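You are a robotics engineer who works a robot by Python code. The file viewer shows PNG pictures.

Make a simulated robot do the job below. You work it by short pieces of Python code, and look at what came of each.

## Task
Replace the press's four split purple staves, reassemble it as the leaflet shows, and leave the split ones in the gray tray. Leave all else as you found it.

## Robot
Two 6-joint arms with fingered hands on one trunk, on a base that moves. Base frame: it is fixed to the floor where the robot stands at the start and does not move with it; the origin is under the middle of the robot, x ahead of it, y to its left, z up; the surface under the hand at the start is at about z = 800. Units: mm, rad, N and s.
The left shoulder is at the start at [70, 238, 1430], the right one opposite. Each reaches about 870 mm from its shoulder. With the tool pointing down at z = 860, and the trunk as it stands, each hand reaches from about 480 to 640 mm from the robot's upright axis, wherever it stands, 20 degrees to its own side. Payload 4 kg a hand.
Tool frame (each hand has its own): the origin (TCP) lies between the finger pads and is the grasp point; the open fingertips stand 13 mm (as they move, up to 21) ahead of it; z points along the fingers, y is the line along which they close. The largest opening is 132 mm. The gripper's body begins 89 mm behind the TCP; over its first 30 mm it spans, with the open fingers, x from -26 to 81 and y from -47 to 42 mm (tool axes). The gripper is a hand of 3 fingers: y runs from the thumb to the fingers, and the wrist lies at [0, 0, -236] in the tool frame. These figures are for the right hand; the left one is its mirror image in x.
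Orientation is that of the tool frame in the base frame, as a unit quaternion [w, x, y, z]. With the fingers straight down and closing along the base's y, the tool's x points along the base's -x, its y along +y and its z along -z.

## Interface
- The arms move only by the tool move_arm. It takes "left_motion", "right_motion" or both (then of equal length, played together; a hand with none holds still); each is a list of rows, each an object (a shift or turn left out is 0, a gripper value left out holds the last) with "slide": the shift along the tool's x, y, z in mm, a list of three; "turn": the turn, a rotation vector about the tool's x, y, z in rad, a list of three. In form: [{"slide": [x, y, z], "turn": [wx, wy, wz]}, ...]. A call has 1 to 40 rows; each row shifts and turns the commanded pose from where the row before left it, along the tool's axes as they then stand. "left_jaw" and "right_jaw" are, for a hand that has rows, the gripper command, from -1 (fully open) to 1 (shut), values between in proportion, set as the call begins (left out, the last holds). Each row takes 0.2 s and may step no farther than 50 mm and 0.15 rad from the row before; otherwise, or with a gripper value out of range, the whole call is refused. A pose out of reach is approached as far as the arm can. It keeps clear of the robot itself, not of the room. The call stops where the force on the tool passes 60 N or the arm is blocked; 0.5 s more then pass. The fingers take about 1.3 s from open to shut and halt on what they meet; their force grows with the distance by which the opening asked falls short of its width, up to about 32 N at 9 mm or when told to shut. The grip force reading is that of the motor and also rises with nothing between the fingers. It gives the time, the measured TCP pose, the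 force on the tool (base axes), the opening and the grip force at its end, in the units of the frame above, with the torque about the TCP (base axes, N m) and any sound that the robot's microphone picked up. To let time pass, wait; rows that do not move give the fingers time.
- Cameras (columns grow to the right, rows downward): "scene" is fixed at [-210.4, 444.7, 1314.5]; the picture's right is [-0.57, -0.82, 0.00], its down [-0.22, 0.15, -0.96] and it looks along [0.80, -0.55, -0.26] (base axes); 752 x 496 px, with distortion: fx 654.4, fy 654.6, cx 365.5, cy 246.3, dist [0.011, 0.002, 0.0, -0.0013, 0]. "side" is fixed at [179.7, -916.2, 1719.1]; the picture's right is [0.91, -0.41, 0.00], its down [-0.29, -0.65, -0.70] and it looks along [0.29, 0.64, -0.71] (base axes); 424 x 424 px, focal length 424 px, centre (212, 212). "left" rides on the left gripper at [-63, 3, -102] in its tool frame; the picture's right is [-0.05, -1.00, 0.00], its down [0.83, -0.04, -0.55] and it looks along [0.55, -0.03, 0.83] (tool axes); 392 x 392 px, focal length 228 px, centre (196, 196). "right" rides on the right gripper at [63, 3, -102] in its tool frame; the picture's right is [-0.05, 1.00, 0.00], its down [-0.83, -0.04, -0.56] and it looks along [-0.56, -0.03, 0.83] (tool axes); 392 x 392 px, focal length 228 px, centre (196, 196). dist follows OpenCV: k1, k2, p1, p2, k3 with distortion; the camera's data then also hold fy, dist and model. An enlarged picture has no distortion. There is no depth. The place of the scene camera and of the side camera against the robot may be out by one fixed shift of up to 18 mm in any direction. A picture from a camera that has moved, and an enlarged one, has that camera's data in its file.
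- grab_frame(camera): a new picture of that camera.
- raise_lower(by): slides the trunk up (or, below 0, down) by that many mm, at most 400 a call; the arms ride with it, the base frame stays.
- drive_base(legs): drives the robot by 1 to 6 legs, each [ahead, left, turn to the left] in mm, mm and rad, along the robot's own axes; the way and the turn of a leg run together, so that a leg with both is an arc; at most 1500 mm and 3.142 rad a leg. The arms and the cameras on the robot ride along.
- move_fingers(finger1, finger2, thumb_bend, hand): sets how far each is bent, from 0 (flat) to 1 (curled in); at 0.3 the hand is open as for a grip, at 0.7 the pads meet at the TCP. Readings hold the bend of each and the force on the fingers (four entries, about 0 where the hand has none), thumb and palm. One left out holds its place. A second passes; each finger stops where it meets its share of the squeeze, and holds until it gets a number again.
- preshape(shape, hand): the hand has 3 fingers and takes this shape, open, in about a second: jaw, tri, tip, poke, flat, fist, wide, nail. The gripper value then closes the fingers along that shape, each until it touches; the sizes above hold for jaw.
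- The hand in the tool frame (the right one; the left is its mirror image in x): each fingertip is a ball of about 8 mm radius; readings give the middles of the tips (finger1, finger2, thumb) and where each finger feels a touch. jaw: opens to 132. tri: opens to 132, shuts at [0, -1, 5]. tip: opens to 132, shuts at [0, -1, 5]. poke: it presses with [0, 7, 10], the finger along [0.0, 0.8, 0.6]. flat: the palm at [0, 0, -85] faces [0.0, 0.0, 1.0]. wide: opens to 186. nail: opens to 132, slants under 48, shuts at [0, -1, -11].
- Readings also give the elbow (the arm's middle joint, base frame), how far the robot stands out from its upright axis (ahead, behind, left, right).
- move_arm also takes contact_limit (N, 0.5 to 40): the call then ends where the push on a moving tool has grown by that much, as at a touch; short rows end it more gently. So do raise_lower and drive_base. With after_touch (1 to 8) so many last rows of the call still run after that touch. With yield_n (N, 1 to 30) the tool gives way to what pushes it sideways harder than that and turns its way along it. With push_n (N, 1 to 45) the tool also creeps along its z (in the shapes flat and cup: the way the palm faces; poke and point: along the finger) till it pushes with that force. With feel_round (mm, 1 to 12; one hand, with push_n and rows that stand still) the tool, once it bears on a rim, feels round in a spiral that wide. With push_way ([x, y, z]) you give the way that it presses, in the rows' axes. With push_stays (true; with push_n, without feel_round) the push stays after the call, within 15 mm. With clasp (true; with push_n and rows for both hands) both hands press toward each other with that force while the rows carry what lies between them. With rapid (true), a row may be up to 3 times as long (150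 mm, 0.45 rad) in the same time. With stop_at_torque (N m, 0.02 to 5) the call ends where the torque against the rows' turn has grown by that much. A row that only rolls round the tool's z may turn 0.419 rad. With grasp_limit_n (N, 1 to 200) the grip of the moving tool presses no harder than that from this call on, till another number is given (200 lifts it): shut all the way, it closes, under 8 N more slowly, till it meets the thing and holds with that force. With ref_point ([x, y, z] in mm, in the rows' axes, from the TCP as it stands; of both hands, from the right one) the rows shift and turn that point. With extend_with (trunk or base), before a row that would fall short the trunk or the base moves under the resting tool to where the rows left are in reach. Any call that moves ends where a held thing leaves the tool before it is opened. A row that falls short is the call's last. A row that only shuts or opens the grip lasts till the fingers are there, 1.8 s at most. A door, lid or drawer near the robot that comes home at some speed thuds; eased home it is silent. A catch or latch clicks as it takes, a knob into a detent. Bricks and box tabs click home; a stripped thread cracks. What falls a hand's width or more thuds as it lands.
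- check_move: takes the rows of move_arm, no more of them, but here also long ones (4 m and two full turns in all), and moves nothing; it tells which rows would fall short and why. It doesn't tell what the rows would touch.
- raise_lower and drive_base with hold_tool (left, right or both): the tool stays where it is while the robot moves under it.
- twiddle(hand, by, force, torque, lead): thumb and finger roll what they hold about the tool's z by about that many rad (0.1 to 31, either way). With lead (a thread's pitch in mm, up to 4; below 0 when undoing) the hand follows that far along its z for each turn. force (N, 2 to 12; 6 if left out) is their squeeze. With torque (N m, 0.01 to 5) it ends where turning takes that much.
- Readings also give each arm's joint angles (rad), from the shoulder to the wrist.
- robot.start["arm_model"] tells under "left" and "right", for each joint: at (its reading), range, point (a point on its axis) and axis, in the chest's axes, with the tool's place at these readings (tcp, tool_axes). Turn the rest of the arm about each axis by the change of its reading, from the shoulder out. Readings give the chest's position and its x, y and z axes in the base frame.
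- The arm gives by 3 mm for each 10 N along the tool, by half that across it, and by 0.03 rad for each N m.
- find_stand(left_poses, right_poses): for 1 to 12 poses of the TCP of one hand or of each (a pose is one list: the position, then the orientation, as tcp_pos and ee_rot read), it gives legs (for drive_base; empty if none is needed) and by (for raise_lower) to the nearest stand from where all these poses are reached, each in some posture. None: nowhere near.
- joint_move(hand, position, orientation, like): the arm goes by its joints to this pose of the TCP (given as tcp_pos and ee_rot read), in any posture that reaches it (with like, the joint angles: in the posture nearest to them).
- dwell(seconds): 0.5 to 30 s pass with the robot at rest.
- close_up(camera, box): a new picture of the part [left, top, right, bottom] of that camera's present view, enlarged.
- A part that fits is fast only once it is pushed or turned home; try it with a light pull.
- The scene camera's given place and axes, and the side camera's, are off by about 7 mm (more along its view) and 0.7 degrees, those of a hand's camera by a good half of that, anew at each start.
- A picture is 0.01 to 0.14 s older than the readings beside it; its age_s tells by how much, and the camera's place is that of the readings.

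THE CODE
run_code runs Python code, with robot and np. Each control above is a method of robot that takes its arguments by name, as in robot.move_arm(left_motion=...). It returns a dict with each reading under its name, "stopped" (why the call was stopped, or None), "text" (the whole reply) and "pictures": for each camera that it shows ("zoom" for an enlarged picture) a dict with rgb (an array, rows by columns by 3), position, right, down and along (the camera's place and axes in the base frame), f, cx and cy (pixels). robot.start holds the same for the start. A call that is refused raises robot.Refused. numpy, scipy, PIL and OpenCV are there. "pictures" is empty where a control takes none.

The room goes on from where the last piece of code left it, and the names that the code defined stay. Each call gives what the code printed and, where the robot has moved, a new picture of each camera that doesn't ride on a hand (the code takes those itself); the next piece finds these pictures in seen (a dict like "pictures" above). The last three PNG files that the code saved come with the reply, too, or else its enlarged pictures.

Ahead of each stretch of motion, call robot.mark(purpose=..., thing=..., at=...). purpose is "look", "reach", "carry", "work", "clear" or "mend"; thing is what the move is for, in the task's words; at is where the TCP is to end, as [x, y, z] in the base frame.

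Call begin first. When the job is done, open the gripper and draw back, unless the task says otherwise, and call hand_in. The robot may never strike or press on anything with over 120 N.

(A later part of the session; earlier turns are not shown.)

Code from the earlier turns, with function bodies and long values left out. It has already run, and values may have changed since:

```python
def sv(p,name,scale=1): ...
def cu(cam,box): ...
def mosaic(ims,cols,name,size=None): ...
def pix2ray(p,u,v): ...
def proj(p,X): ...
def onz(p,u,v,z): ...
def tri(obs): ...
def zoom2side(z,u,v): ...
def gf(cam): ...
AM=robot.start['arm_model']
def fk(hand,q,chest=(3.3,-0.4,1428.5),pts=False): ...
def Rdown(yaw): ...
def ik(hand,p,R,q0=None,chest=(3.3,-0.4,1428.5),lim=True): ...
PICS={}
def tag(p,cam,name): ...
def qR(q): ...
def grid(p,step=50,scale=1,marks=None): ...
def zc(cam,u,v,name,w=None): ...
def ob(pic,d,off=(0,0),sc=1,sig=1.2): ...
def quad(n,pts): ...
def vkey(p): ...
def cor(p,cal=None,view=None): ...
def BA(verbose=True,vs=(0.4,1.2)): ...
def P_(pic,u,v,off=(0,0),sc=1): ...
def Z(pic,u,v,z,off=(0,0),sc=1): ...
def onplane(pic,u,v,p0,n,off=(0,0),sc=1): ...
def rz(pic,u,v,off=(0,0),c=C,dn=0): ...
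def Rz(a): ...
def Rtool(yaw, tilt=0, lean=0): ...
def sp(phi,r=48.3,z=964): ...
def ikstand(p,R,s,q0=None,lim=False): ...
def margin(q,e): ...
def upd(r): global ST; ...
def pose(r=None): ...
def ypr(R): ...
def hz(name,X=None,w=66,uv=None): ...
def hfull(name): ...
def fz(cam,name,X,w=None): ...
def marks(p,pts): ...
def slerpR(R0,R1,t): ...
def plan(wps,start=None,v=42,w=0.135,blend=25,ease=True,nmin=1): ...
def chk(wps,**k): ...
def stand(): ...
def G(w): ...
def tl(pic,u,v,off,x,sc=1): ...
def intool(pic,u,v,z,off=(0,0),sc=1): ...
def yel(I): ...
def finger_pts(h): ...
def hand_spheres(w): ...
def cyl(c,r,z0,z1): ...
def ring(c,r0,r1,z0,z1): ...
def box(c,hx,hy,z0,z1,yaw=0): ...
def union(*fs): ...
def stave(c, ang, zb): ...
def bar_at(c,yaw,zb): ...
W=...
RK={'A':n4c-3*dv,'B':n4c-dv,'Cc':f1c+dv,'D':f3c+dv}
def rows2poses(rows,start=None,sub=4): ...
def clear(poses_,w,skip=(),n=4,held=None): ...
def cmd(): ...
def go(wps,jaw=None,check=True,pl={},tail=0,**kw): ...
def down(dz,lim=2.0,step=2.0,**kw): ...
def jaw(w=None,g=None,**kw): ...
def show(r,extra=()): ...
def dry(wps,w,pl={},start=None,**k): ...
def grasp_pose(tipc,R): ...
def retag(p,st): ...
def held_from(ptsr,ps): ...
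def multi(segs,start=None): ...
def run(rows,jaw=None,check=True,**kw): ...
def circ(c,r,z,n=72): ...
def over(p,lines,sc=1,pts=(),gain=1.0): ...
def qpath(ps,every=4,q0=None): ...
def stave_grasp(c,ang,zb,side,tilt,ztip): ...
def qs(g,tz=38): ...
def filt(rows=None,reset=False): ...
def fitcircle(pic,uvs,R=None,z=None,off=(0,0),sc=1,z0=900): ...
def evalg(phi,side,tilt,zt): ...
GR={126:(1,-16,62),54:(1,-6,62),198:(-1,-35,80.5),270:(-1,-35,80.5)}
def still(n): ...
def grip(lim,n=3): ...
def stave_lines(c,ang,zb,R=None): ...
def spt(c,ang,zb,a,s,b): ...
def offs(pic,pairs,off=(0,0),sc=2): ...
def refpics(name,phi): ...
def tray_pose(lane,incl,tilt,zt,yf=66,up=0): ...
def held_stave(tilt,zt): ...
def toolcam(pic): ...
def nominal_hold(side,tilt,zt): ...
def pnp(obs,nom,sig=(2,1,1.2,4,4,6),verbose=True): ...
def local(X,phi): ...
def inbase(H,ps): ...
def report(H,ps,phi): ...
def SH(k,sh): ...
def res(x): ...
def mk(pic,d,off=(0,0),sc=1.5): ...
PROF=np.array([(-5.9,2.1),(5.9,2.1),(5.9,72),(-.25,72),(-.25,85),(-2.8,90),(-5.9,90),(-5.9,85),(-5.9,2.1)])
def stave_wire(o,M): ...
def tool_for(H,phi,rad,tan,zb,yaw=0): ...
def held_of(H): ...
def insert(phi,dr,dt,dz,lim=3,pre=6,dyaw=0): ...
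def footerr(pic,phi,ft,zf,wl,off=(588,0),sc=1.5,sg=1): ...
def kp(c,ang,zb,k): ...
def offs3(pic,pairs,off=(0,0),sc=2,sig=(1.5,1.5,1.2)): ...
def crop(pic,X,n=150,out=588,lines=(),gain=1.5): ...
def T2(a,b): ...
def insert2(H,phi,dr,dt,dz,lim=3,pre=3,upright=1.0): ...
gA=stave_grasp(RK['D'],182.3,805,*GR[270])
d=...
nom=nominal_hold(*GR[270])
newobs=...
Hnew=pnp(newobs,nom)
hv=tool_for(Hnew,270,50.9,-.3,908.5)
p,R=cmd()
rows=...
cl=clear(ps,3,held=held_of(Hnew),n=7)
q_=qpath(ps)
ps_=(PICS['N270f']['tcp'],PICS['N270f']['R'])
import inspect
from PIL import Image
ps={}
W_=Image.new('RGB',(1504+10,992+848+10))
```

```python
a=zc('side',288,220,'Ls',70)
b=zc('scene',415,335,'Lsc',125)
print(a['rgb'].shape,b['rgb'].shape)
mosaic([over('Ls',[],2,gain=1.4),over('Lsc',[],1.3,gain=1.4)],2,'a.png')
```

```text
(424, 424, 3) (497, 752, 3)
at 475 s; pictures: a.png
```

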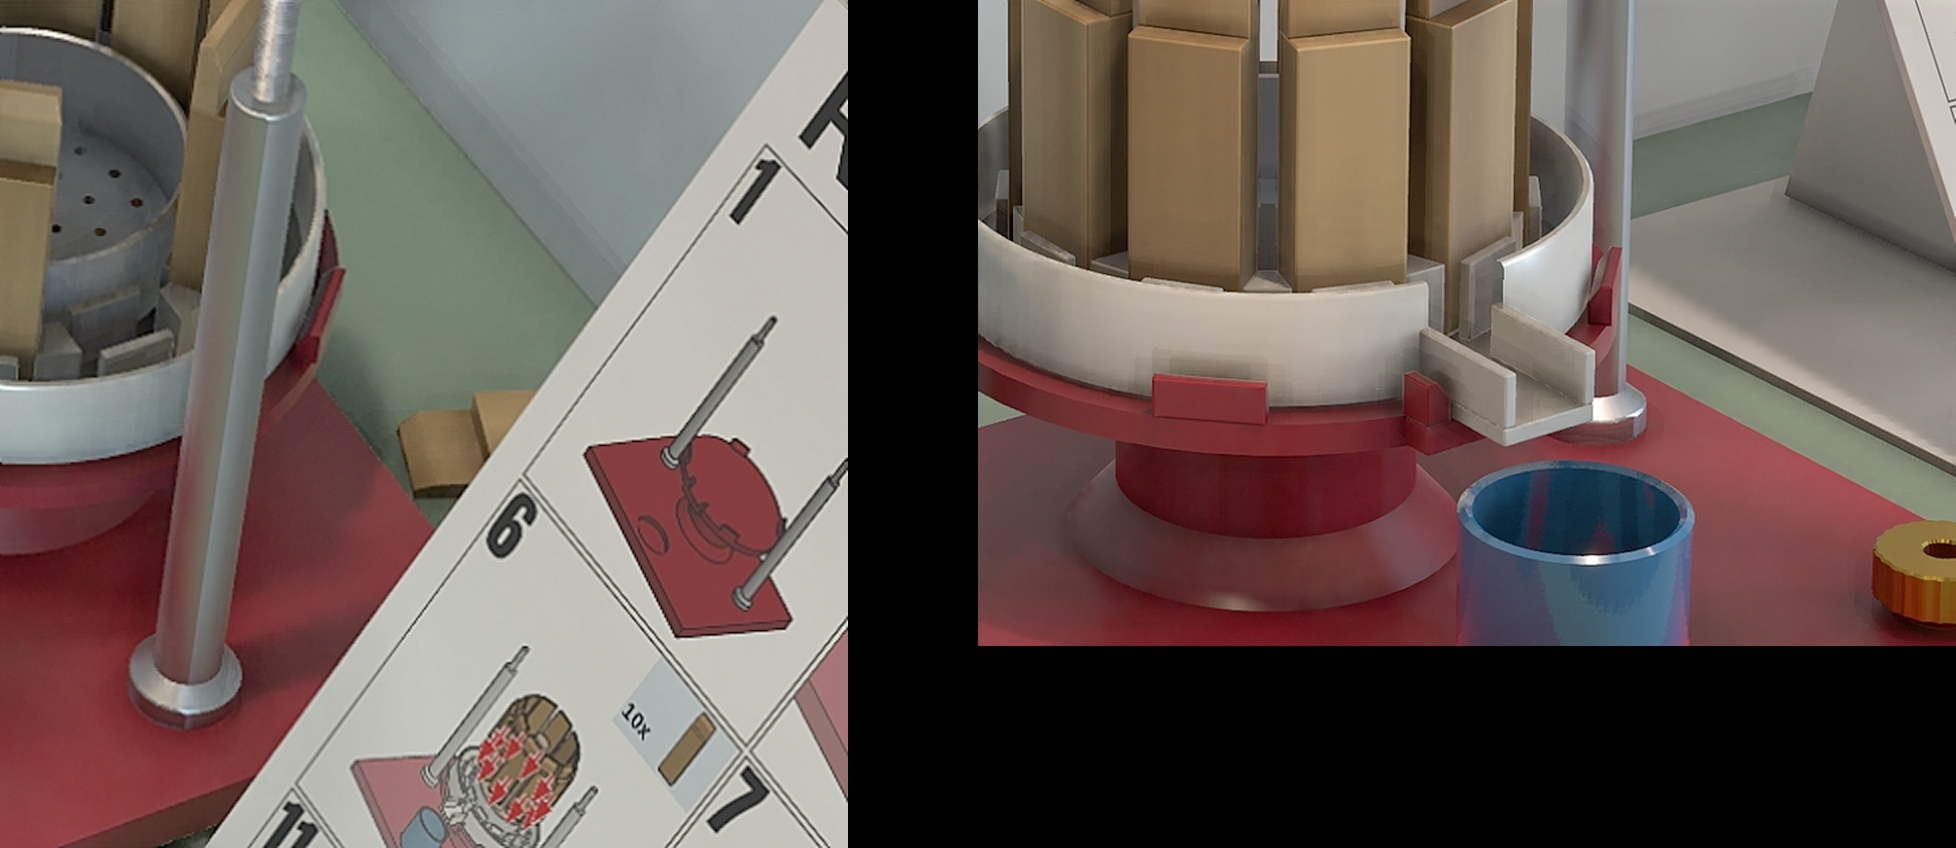

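```python
for nm,(u,v,z) in dict(ten_far=(413,413,805.6),ten_far0=(399,428,803),ten_near=(414,486,804),sh_far=(476,393,811.8),sh_near=(490,447,811.8),edge=(533,391,811.8),ten_sh=(472,410,805.6)).items():
    print(nm,Z('Ls',u,v,z,sc=2).round(1))
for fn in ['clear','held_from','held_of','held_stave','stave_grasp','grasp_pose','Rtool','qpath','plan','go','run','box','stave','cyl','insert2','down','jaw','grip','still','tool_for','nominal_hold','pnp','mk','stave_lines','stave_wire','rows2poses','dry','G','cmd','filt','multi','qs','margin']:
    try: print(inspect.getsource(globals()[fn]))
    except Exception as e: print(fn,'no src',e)
print({k:(type(v), getattr(v,'shape',None)) for k,v in W.items()})
print(GR)
```

```text
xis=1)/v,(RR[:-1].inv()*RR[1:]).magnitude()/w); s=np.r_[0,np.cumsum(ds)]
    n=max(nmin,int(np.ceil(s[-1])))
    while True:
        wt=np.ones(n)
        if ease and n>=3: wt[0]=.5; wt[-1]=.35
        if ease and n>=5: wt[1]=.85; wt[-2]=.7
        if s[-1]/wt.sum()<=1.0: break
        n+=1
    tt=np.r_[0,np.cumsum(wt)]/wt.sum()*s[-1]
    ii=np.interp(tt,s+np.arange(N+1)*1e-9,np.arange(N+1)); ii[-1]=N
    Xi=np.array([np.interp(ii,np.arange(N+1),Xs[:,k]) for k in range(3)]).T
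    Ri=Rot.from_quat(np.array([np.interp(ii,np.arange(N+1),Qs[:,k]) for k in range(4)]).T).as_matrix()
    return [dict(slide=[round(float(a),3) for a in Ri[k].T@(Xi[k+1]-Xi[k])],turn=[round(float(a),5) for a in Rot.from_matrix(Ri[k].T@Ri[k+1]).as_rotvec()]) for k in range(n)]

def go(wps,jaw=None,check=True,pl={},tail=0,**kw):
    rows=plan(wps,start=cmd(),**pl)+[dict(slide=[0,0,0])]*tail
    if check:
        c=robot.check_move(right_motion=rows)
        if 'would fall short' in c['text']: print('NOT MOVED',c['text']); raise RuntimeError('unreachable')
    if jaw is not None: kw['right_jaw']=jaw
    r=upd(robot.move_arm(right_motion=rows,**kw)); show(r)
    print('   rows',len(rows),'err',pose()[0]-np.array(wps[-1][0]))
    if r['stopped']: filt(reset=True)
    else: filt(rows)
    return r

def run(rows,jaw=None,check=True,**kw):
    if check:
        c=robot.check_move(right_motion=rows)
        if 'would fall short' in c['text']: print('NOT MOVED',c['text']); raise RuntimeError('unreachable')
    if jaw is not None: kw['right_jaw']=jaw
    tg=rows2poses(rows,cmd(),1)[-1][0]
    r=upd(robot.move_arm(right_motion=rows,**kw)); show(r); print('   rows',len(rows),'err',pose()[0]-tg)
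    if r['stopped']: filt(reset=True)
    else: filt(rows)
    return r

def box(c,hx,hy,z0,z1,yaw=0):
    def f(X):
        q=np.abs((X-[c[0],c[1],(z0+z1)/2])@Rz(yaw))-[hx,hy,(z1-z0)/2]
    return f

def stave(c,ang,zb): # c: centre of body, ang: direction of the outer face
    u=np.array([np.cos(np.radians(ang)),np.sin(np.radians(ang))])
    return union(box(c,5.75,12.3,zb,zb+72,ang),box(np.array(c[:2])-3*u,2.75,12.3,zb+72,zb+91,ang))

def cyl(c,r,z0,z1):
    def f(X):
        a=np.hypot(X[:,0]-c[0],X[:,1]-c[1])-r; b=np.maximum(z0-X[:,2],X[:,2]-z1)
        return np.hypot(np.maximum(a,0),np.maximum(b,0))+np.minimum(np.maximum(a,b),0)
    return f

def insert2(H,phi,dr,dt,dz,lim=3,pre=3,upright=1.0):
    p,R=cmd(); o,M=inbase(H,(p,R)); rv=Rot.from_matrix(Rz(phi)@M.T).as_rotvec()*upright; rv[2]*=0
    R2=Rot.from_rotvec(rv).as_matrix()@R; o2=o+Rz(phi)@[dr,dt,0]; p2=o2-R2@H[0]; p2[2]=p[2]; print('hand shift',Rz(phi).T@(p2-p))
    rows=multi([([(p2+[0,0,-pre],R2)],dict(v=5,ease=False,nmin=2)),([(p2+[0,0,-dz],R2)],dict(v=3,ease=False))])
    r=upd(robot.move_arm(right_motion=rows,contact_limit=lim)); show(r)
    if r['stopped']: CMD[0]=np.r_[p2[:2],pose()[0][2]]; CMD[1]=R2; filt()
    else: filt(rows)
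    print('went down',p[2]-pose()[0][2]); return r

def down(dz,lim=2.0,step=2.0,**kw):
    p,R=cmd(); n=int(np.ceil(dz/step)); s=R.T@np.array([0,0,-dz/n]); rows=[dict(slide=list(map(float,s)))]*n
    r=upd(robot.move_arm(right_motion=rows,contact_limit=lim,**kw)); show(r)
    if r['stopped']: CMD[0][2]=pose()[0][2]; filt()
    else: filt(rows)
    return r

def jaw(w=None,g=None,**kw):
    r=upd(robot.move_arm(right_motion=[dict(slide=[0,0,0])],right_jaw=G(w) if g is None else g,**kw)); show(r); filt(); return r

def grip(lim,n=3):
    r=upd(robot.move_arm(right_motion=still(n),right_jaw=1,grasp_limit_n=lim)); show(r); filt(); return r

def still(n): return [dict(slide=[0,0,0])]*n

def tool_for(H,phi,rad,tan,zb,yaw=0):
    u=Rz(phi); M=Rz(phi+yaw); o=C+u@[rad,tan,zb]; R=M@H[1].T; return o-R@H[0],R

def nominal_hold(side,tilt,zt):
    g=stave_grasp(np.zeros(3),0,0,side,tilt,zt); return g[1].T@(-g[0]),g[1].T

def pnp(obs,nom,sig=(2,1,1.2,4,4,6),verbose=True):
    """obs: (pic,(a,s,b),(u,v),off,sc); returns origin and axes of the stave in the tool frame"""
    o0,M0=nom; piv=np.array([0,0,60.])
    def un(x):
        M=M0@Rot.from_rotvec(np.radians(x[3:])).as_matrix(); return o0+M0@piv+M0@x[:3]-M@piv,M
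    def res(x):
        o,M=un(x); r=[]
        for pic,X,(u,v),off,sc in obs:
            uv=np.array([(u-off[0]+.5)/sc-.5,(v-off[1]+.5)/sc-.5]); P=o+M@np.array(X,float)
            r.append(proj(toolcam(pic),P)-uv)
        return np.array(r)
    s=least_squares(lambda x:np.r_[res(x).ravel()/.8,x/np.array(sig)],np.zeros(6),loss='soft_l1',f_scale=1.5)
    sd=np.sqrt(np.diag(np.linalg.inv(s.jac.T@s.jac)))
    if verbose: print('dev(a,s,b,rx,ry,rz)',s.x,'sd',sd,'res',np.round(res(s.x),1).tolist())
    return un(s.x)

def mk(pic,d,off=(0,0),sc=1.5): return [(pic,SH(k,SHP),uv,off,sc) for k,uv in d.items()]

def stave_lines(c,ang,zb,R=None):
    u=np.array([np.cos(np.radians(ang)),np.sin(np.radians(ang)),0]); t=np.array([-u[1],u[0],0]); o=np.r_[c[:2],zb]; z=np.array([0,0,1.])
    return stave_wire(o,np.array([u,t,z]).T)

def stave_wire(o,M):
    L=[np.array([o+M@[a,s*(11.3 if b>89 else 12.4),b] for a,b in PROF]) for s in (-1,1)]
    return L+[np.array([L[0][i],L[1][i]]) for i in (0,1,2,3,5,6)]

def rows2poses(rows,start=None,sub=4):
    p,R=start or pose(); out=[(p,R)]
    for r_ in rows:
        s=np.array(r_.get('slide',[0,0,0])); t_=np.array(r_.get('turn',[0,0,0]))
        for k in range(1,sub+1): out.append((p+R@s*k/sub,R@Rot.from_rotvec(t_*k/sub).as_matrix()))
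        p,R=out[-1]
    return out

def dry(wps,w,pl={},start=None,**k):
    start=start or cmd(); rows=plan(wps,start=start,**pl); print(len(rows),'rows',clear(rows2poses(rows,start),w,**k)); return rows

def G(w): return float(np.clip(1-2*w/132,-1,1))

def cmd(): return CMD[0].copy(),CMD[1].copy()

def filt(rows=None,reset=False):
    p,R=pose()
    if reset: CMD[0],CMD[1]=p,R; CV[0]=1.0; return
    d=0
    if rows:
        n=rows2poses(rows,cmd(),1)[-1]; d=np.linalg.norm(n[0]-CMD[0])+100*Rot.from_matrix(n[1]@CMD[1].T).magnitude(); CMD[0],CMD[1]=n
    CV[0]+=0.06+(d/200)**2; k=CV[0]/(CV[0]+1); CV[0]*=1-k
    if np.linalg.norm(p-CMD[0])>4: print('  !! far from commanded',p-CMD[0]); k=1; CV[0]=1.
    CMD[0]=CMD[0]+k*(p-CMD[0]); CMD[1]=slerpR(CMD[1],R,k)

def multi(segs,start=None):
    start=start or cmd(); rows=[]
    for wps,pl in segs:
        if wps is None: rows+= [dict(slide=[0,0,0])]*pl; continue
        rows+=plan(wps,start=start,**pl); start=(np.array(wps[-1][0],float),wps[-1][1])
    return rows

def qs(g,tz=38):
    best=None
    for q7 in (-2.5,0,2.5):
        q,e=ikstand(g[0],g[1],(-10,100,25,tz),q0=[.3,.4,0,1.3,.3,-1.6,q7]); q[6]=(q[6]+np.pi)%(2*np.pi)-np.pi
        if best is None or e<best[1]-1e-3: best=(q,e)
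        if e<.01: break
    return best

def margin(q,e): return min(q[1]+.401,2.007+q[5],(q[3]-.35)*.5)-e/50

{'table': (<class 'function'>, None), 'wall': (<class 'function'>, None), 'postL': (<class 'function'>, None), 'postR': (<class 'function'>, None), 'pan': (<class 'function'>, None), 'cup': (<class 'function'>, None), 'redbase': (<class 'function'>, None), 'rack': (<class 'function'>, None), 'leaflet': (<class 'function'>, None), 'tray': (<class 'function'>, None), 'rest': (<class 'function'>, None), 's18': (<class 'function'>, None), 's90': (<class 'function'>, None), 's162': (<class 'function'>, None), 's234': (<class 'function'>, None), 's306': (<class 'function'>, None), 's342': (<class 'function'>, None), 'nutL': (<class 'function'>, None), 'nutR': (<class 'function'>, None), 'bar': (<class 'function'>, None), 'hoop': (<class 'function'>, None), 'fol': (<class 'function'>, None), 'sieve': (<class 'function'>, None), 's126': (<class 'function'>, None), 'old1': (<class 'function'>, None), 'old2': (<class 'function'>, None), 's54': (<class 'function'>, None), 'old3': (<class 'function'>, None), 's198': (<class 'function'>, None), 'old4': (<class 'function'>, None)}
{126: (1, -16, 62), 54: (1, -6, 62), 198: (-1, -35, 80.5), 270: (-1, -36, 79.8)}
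at 475 s; pictures: none, as the robot has not moved
```

```python
for nm,(u,v,z) in dict(ten_far=(413,413,805.6),ten_far0=(399,428,803),ten_near=(414,486,804),sh_far=(476,393,811.8),sh_near=(490,447,811.8),edge=(533,391,811.8),ten_sh=(472,410,805.6)).items():
    print(nm,Z('Ls',u,v,z,sc=2).round(1))
print(PROF)
```

```text
ten_far [ 749.9 -199.2  805.6]
ten_far0 [ 745.7 -200.2  803. ]
ten_near [ 738.2 -219.4  804. ]
sh_far [ 764.  -204.5  811.8]
sh_near [ 757.3 -221.7  811.8]
edge [ 777.2 -209.7  811.8]
ten_sh [ 763.8 -204.3  805.6]
[[-5.9   2.1 ]
 [ 5.9   2.1 ]
 [ 5.9  72.  ]
 [-0.25 72.  ]
 [-0.25 85.  ]
 [-2.8  90.  ]
 [-5.9  90.  ]
 [-5.9  85.  ]
 [-5.9   2.1 ]]
at 475 s; pictures: none, as the robot has not moved
```

```python
print(ST['text'])
for uv in [(345,62),(430,150),(520,235),(597,308)]: print(Z('Ls',*uv,800,sc=2).round(1))
p,R=pose(); wr=p+R@[0,0,-236]
a=fz('scene','Wr',p+R@[0,0,-160],250); b=fz('side','Wd',p+R@[0,0,-190],130)
ax=np.array([p+R@[0,0,z] for z in (0,-236)])
L=[ax]+[np.array([p+R@[r*np.cos(t),r*np.sin(t),z] for t in np.linspace(0,6.29,40)]) for r,z in ((40,-160),(40,-200))]
mosaic([over('Wr',L,1.4,pts=[wr],gain=1.5),over('Wd',L,2,pts=[wr],gain=1.5)],2,'a.png')
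```

```text
clock: 475.1
left_tcp_pos: [484.1, 591.4, 1177.0]
left_ee_rot: [-0.001, -0.216, 0.976, 0.001]
left_ft_force: [0.1, -0.3, 0.5]
left_ft_torque: [-0.03, 0.0, 0.0]
left_grip_width: 132.2
left_finger_force: 0.0
left_shape: jaw
left_bend: [0.3, 0.3, 0.3]
left_finger forces: [0.0, 0.0, 0.1, 0.0, 0.1, 0.0]
left_fingertips: [[-12.0, 74.1, 4.8], [12.3, 74.3, 5.2], [-0.1, -75.8, 2.8]]
left_joint angles: [0.981, 0.0, 0.0, 1.009, 0.0, -1.99, 1.571]
left_elbow: [205.8, 463.4, 1313.7]
right_tcp_pos: [644.6, -195.5, 1026.2]
right_ee_rot: [0.315, -0.001, 0.949, 0.015]
right_ft_force: [0.3, 0.2, 0.2]
right_ft_torque: [-0.01, 0.02, 0.01]
right_grip_width: 0.0
right_finger_force: 32.0
right_shape: tip
right_bend: [0.74, 0.73, 0.76]
right_finger forces: [0.0, 0.0, 0.0, 0.0, 0.1, 0.0]
right_fingertips: [[11.6, 0.3, 1.8], [-12.4, 0.4, 2.1], [0.1, 1.2, -1.2]]
right_joint angles: [-0.405, 1.112, 0.0, 1.791, 0.545, -0.777, -0.663]
right_elbow: [245.1, -359.0, 1327.5]
right joints allow a turn about the tool's z of: [3.665, -2.269]
trunk travel left (down, up): [-912.0, 28.0]
robot x, y, heading: [-13.8, 100.9, 0.437]
stands out: [744.0, 270.0, 320.0, 597.0]
chest position: [-8.1, 99.4, 1465.9]
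chest axes: [[0.9069, 0.4214, -0.0026], [-0.4214, 0.9069, 0.001], [0.0028, 0.0002, 1.0]]
heard: thud, thud
stopped in row 18 (right hand): the held thing left the tool; the commanded pose is now the measured one
[804.9 -75.2 800. ]
[ 807.6 -114.2  800. ]
[ 811.9 -151.4  800. ]
[ 815.5 -182.3  800. ]
at 475 s; pictures: none, as the robot has not moved
```

View /workdir/runs/start0/a.png

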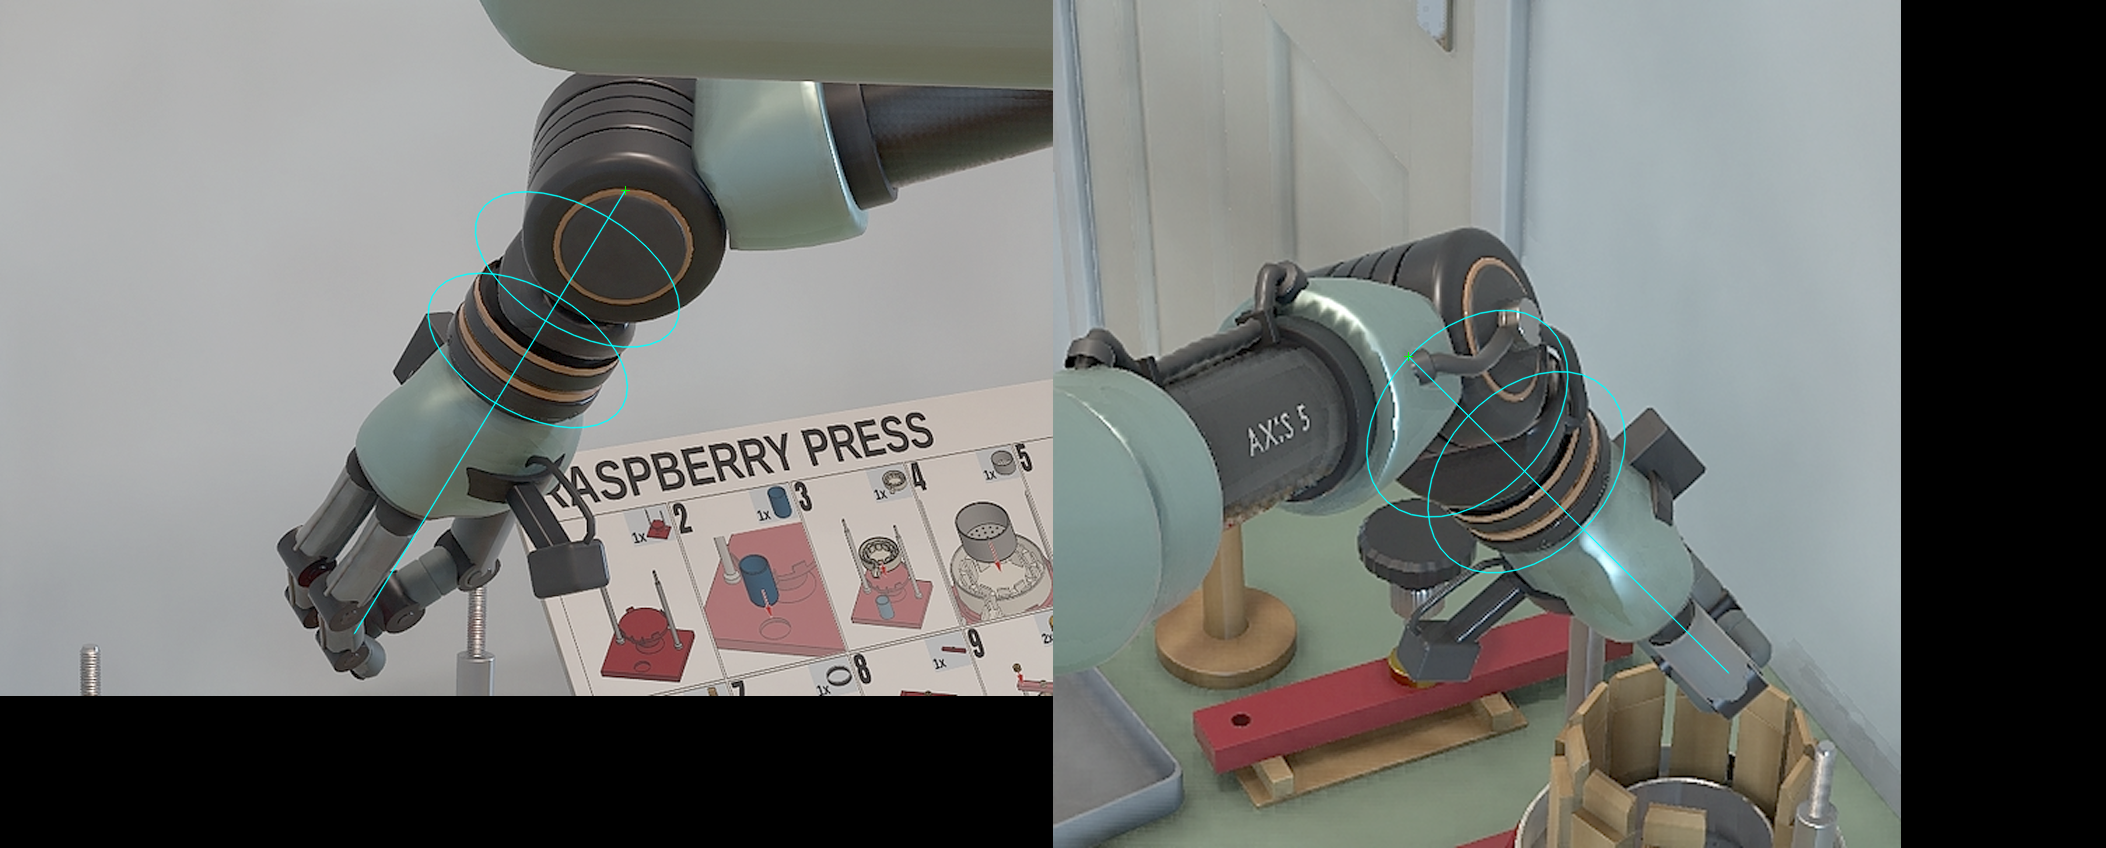

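```python
a=zc('scene',62,430,'Ws1',130); b=zc('side',228,95,'Wd1',70); c=zc('scene',130,400,'Ws2',130); d=zc('side',270,170,'Wd2',90)
mosaic([over('Ws1',[],1.2,gain=1.3),over('Wd1',[],1.4,gain=1.3),over('Ws2',[],1.2,gain=1.3),over('Wd2',[],1.4,gain=1.3)],2,'b.png')
print(a['rgb'].shape)
```

```text
(497, 752, 3)
at 475 s; pictures: b.png
```

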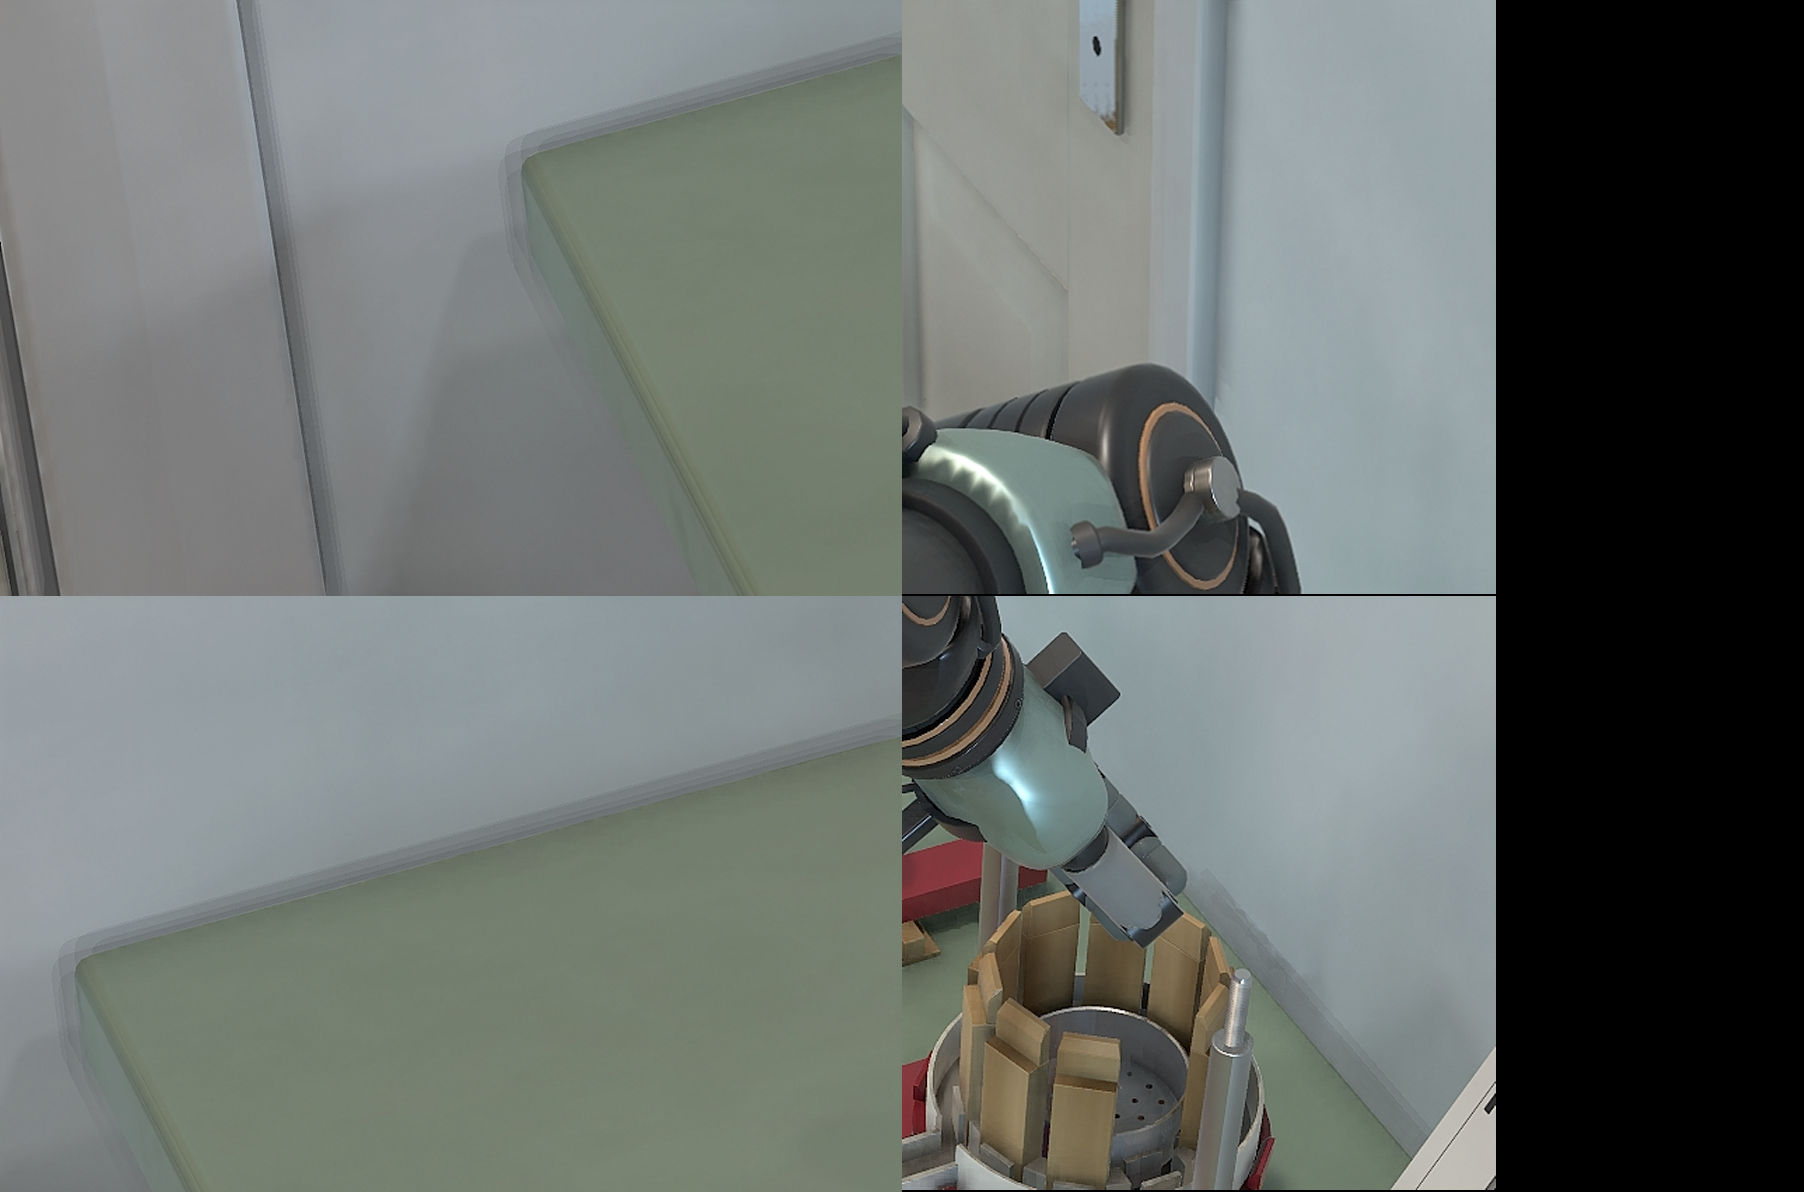

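```python
def ray(pic,u,v,off=(0,0),sc=1): return pix2ray(*P_(pic,u,v,off,sc))
def vert(r1,r2):
    (o1,d1),(o2,d2)=r1,r2; t=np.linalg.solve(np.c_[d1[:2],-d2[:2]],(o2-o1)[:2]); return (o1+t[0]*d1).round(1),(o2+t[1]*d2).round(1)
for s_ in [(237,5),(325,590)]:
    for d_ in [(1226,5),(1214,385),(1199,5),(1188,370)]:
        print(s_,d_,vert(ray('Ws1',*s_,sc=1.2),ray('Wd1',*d_,off=(902,0),sc=1.4)))
print('table edge', [Z('Ws2',u,v,800,off=(0,596),sc=1.2).round(1) for u,v in [(90,955),(500,847),(895,738)]])
print([Z('Wd2',u,v,800,off=(902,596),sc=1.4).round(1) for u,v in [(1190,895),(1290,1015),(1410,1155)]])
print([Z('Lsc',u,v,800,off=(978,0),sc=1.3).round(1) for u,v in [(1635,138),(1812,94)]])
print('leaflet foot',[Z('Lsc',u,v,803,off=(978,0),sc=1.3).round(1) for u,v in [(1635,218),(1788,176),(1635,303),(1950,465),(1788,196)]])
```

```text
(237, 5) (1226, 5) (array([832.6, 368.9, 845.2]), array([ 832.6,  368.9, 1040.2]))
(237, 5) (1214, 385) (array([832.3, 369. , 845.3]), array([832.3, 369. , 860.6]))
(237, 5) (1199, 5) (array([820.6, 370. , 850.6]), array([ 820.6,  370. , 1042.1]))
(237, 5) (1188, 370) (array([819.5, 370.1, 851.1]), array([819.5, 370.1, 870.9]))
(325, 590) (1226, 5) (array([832.7, 369.1, 696.9]), array([ 832.7,  369.1, 1040.1]))
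(325, 590) (1214, 385) (array([832.3, 369.1, 697.1]), array([832.3, 369.1, 860.5]))
(325, 590) (1199, 5) (array([820.7, 370.1, 704.1]), array([ 820.7,  370.1, 1042. ]))
(325, 590) (1188, 370) (array([819.6, 370.2, 704.8]), array([819.6, 370.2, 870.8]))
table edge [array([814.7, 315.4, 800. ]), array([813.6, 224. , 800. ]), array([815.2, 126.5, 800. ])]
[array([816.7,  29.4, 800. ]), array([815.9, -71.8, 800. ]), array([ 816.4, -179.6,  800. ])]
[array([ 817.8, -419.3,  800. ]), array([ 815.8, -483.6,  800. ])]
leaflet foot [array([ 766.4, -375.9,  803. ]), array([ 766., -430.,  803.]), array([ 721.9, -338.4,  803. ]), array([ 603.8, -336.6,  803. ]), array([ 755. , -420.2,  803. ])]
at 475 s; pictures: none, as the robot has not moved
```

```python
a=zc('side',90,330,'Bd',180); b=zc('side',120,260,'Bd2',90); c=zc('scene',690,440,'Bs',125); d=zc('scene',110,470,'Bs2',100)
x0,y0,h0=ST['robot x, y, heading']; 
def basebox(x,y,h,z,hx=270,hy=270): return np.array([np.r_[x,y,0]+Rz(np.degrees(h))@[a,b,z] for a,b in [(hx,hy),(hx,-hy),(-hx,-hy),(-hx,hy),(hx,hy)]])
L=[basebox(x0,y0,h0,z) for z in (0,250)]+[np.array([[x0,y0,0],[x0,y0,1200]])]
mosaic([over('Bd',L,2,gain=1.5),over('Bd2',[],2,gain=1.8),over('Bs',[],1.1,gain=1.8),over('Bs2',[],1.1,gain=1.5)],2,'c.png')
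print(AM['right']['range'],AM['right']['point'])
```

```text
[[-1.15192, 2.96706], [-0.40143, 2.56563], [0.0, 0.0], [0.03491, 2.51327], [-2.86234, 2.86234], [-2.00713, 2.00713], [-3.00197, 3.00197]] [[66.0, -167.5, 0.7], [66.0, -237.3, 0.7], [66.3, -259.8, -92.8], [97.0, -312.1, -310.9], [200.9, -308.3, -294.4], [394.1, -286.6, -203.6], [394.3, -286.6, -258.6]]
at 475 s; pictures: c.png
```

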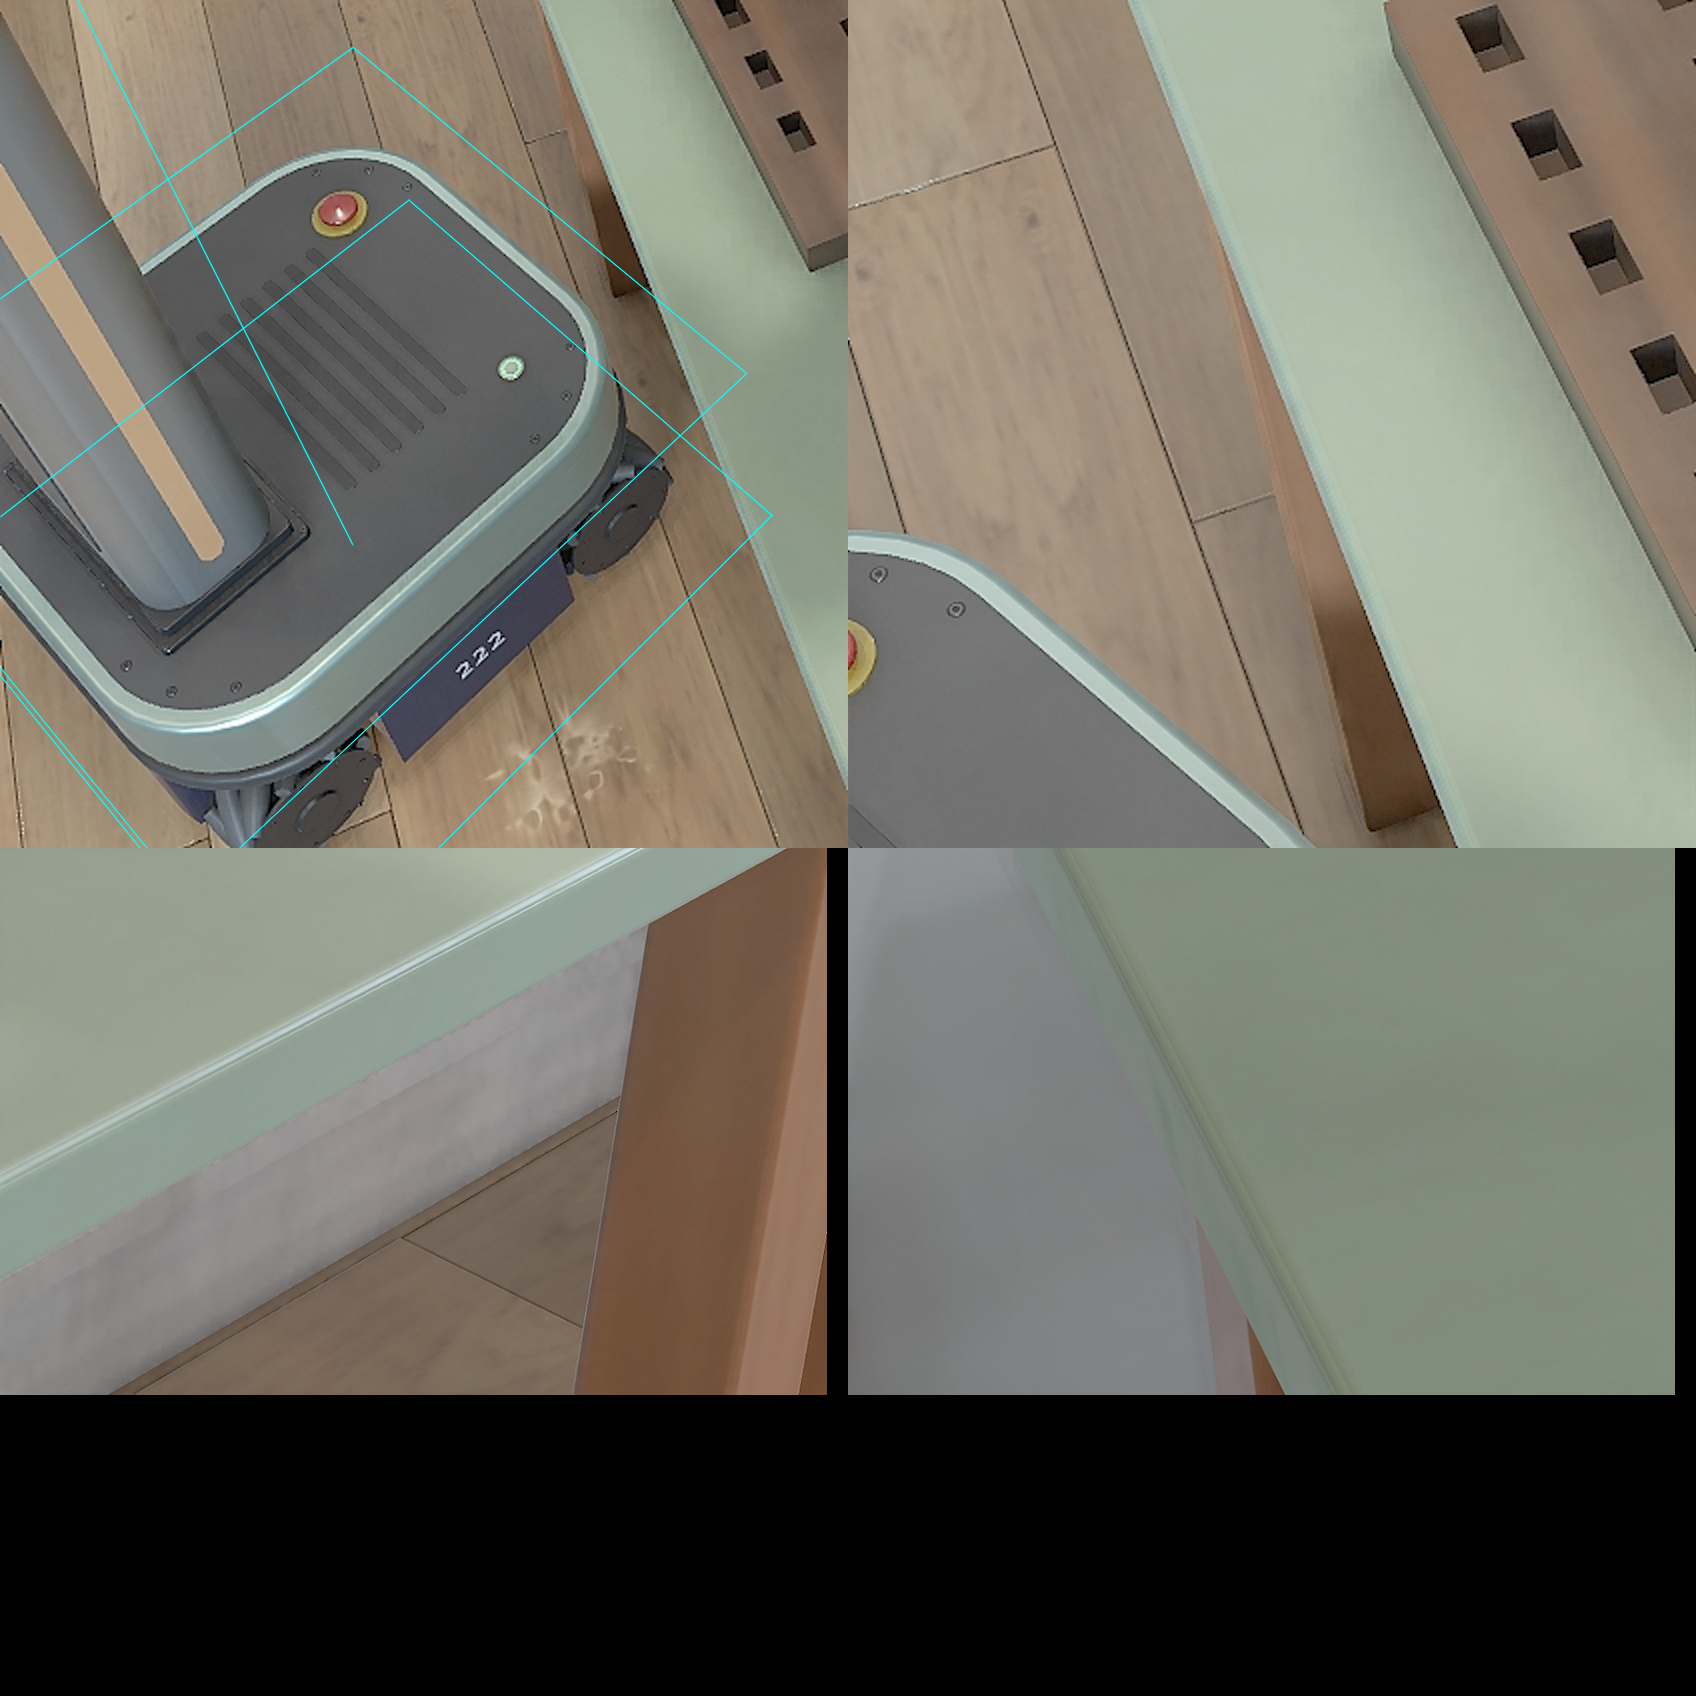

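```python
print('leg',Z('Bd2',1372,831,0,off=(848,0),sc=2),Z('Bd2',1440,806,0,off=(848,0),sc=2),Z('Bd2',1352,790,0,off=(848,0),sc=2))
print('leg R',onplane('Bs',648,925,[330,0,0],[1,0,0],off=(0,848),sc=1.1),onplane('Bs',812,900,[280,0,0],[1,0,0],off=(0,848),sc=1.1))
M=Rz(-np.degrees(h0))
for u,v in [(570,572),(660,470),(380,760)]: print('wheel',M@(Z('Bd',u,v,70,sc=2)-[x0,y0,0]))
def armpts(q,s):
    T,RR,P=fk('right',q,np.array([3.3,0,1428.5+s[3]]),True); return P@Rz(s[2]).T+[s[0],s[1],0]
def solve(g,s):
    best=None
    for q0 in ([.3,.4,0,1.3,.3,-1.6,0],[.3,.4,0,1.3,.3,-1.6,2.5],[.3,.4,0,1.3,.3,-1.6,-2.5],[-.3,.3,0,1.0,0,1.0,0],[-.3,.3,0,1.0,0,1.0,2.5]):
        q,e=ikstand(g[0],g[1],s,q0=q0,lim=True)
        if best is None or e<best[1]: best=(q,e)
        if e<.01: break
    return best
P1=(np.array([777,-223,811.]),Rtool(0))
for s in [(130,20,25,38),(150,0,25,38),(150,0,25,-30),(170,0,15,0),(120,0,25,-60),(150,-50,25,0),(150,-50,35,0),(190,0,25,38)]:
    q,e=solve(P1,s); P=armpts(q,s); d=P[5]-P[4]
    print(s,q.round(2),round(e,1),'elbow',P[3].round(),'forearm az,el',np.degrees(np.arctan2(d[1],d[0])).round(),np.degrees(np.arcsin(d[2]/np.linalg.norm(d))).round())
```

```text
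leg [280.08 255.52   0.  ] [315.61 255.54   0.  ] [277.73 283.05  -0.  ]
leg R [ 330.   -717.6   691.65] [ 280.   -697.37  728.95]
wheel [  97.8  -204.72   70.  ]
wheel [ 213.82 -192.67   70.  ]
wheel [-107.56 -209.87   70.  ]
(130, 20, 25, 38) [ 0.67  0.41  0.    0.19 -2.75  0.94  1.5 ] 3.7 elbow [ 535. -194. 1257.] forearm az,el -4.0 -36.0
(150, 0, 25, 38) [ 0.46  0.39  0.    0.58  0.39 -1.1  -1.5 ] 0.0 elbow [ 508. -230. 1215.] forearm az,el 4.0 -27.0
(150, 0, 25, -30) [ 0.29  0.47  0.    1.03  0.46 -1.38 -1.37] 0.0 elbow [ 476. -269. 1134.] forearm az,el 11.0 -11.0
(170, 0, 15, 0) [ 0.48  0.24  0.    0.76  0.22 -1.27 -1.49] 0.0 elbow [ 485. -240. 1168.] forearm az,el 5.0 -17.0
(120, 0, 25, -60) [ 0.4   0.48  0.    0.97  0.45 -1.43 -1.4 ] 0.0 elbow [ 471. -262. 1119.] forearm az,el 10.0 -8.0
(150, -50, 25, 0) [ 0.38  0.35  0.    0.88  0.33 -1.3  -1.36] 0.0 elbow [ 486. -275. 1160.] forearm az,el 12.0 -16.0
(150, -50, 35, 0) [ 0.13  0.56  0.    1.06  0.58 -1.27 -1.23] 0.0 elbow [ 494. -306. 1163.] forearm az,el 19.0 -17.0
(190, 0, 25, 38) [ 0.23  0.41  0.    0.91  0.43 -1.2  -1.4 ] 0.0 elbow [ 495. -259. 1188.] forearm az,el 10.0 -21.0
at 475 s; pictures: none, as the robot has not moved
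```

```python
p,R=pose()
a=fz('scene','Wr2',p+R@[10,0,-115],125); b=fz('side','Wd2b',p+R@[10,0,-115],70)
def boxw(c,ax,h):
    c=np.array(c,float); ax=np.array(ax,float); V=lambda i,j,k: p+R@(c+i*h[0]*ax[0]+j*h[1]*ax[1]+k*h[2]*ax[2])
    return [np.array([V(-1,-1,k),V(1,-1,k),V(1,1,k),V(-1,1,k),V(-1,-1,k)]) for k in (-1,1)]+[np.array([V(i,j,-1),V(i,j,1)]) for i in (-1,1) for j in (-1,1)]
al=np.array([-.56,0,.83]); dn=np.array([-.83,0,-.56])
L=boxw(np.array([63,3,-102])-al*10,[dn,[0,1,0],al],[12,12,9])+boxw([-39,0,-134],np.eye(3),[11,12,14])
mosaic([over('Wr2',L,1.4,gain=1.5),over('Wd2b',L,2,gain=1.5)],2,'d.png')
```

```text
at 475 s; pictures: none, as the robot has not moved
```

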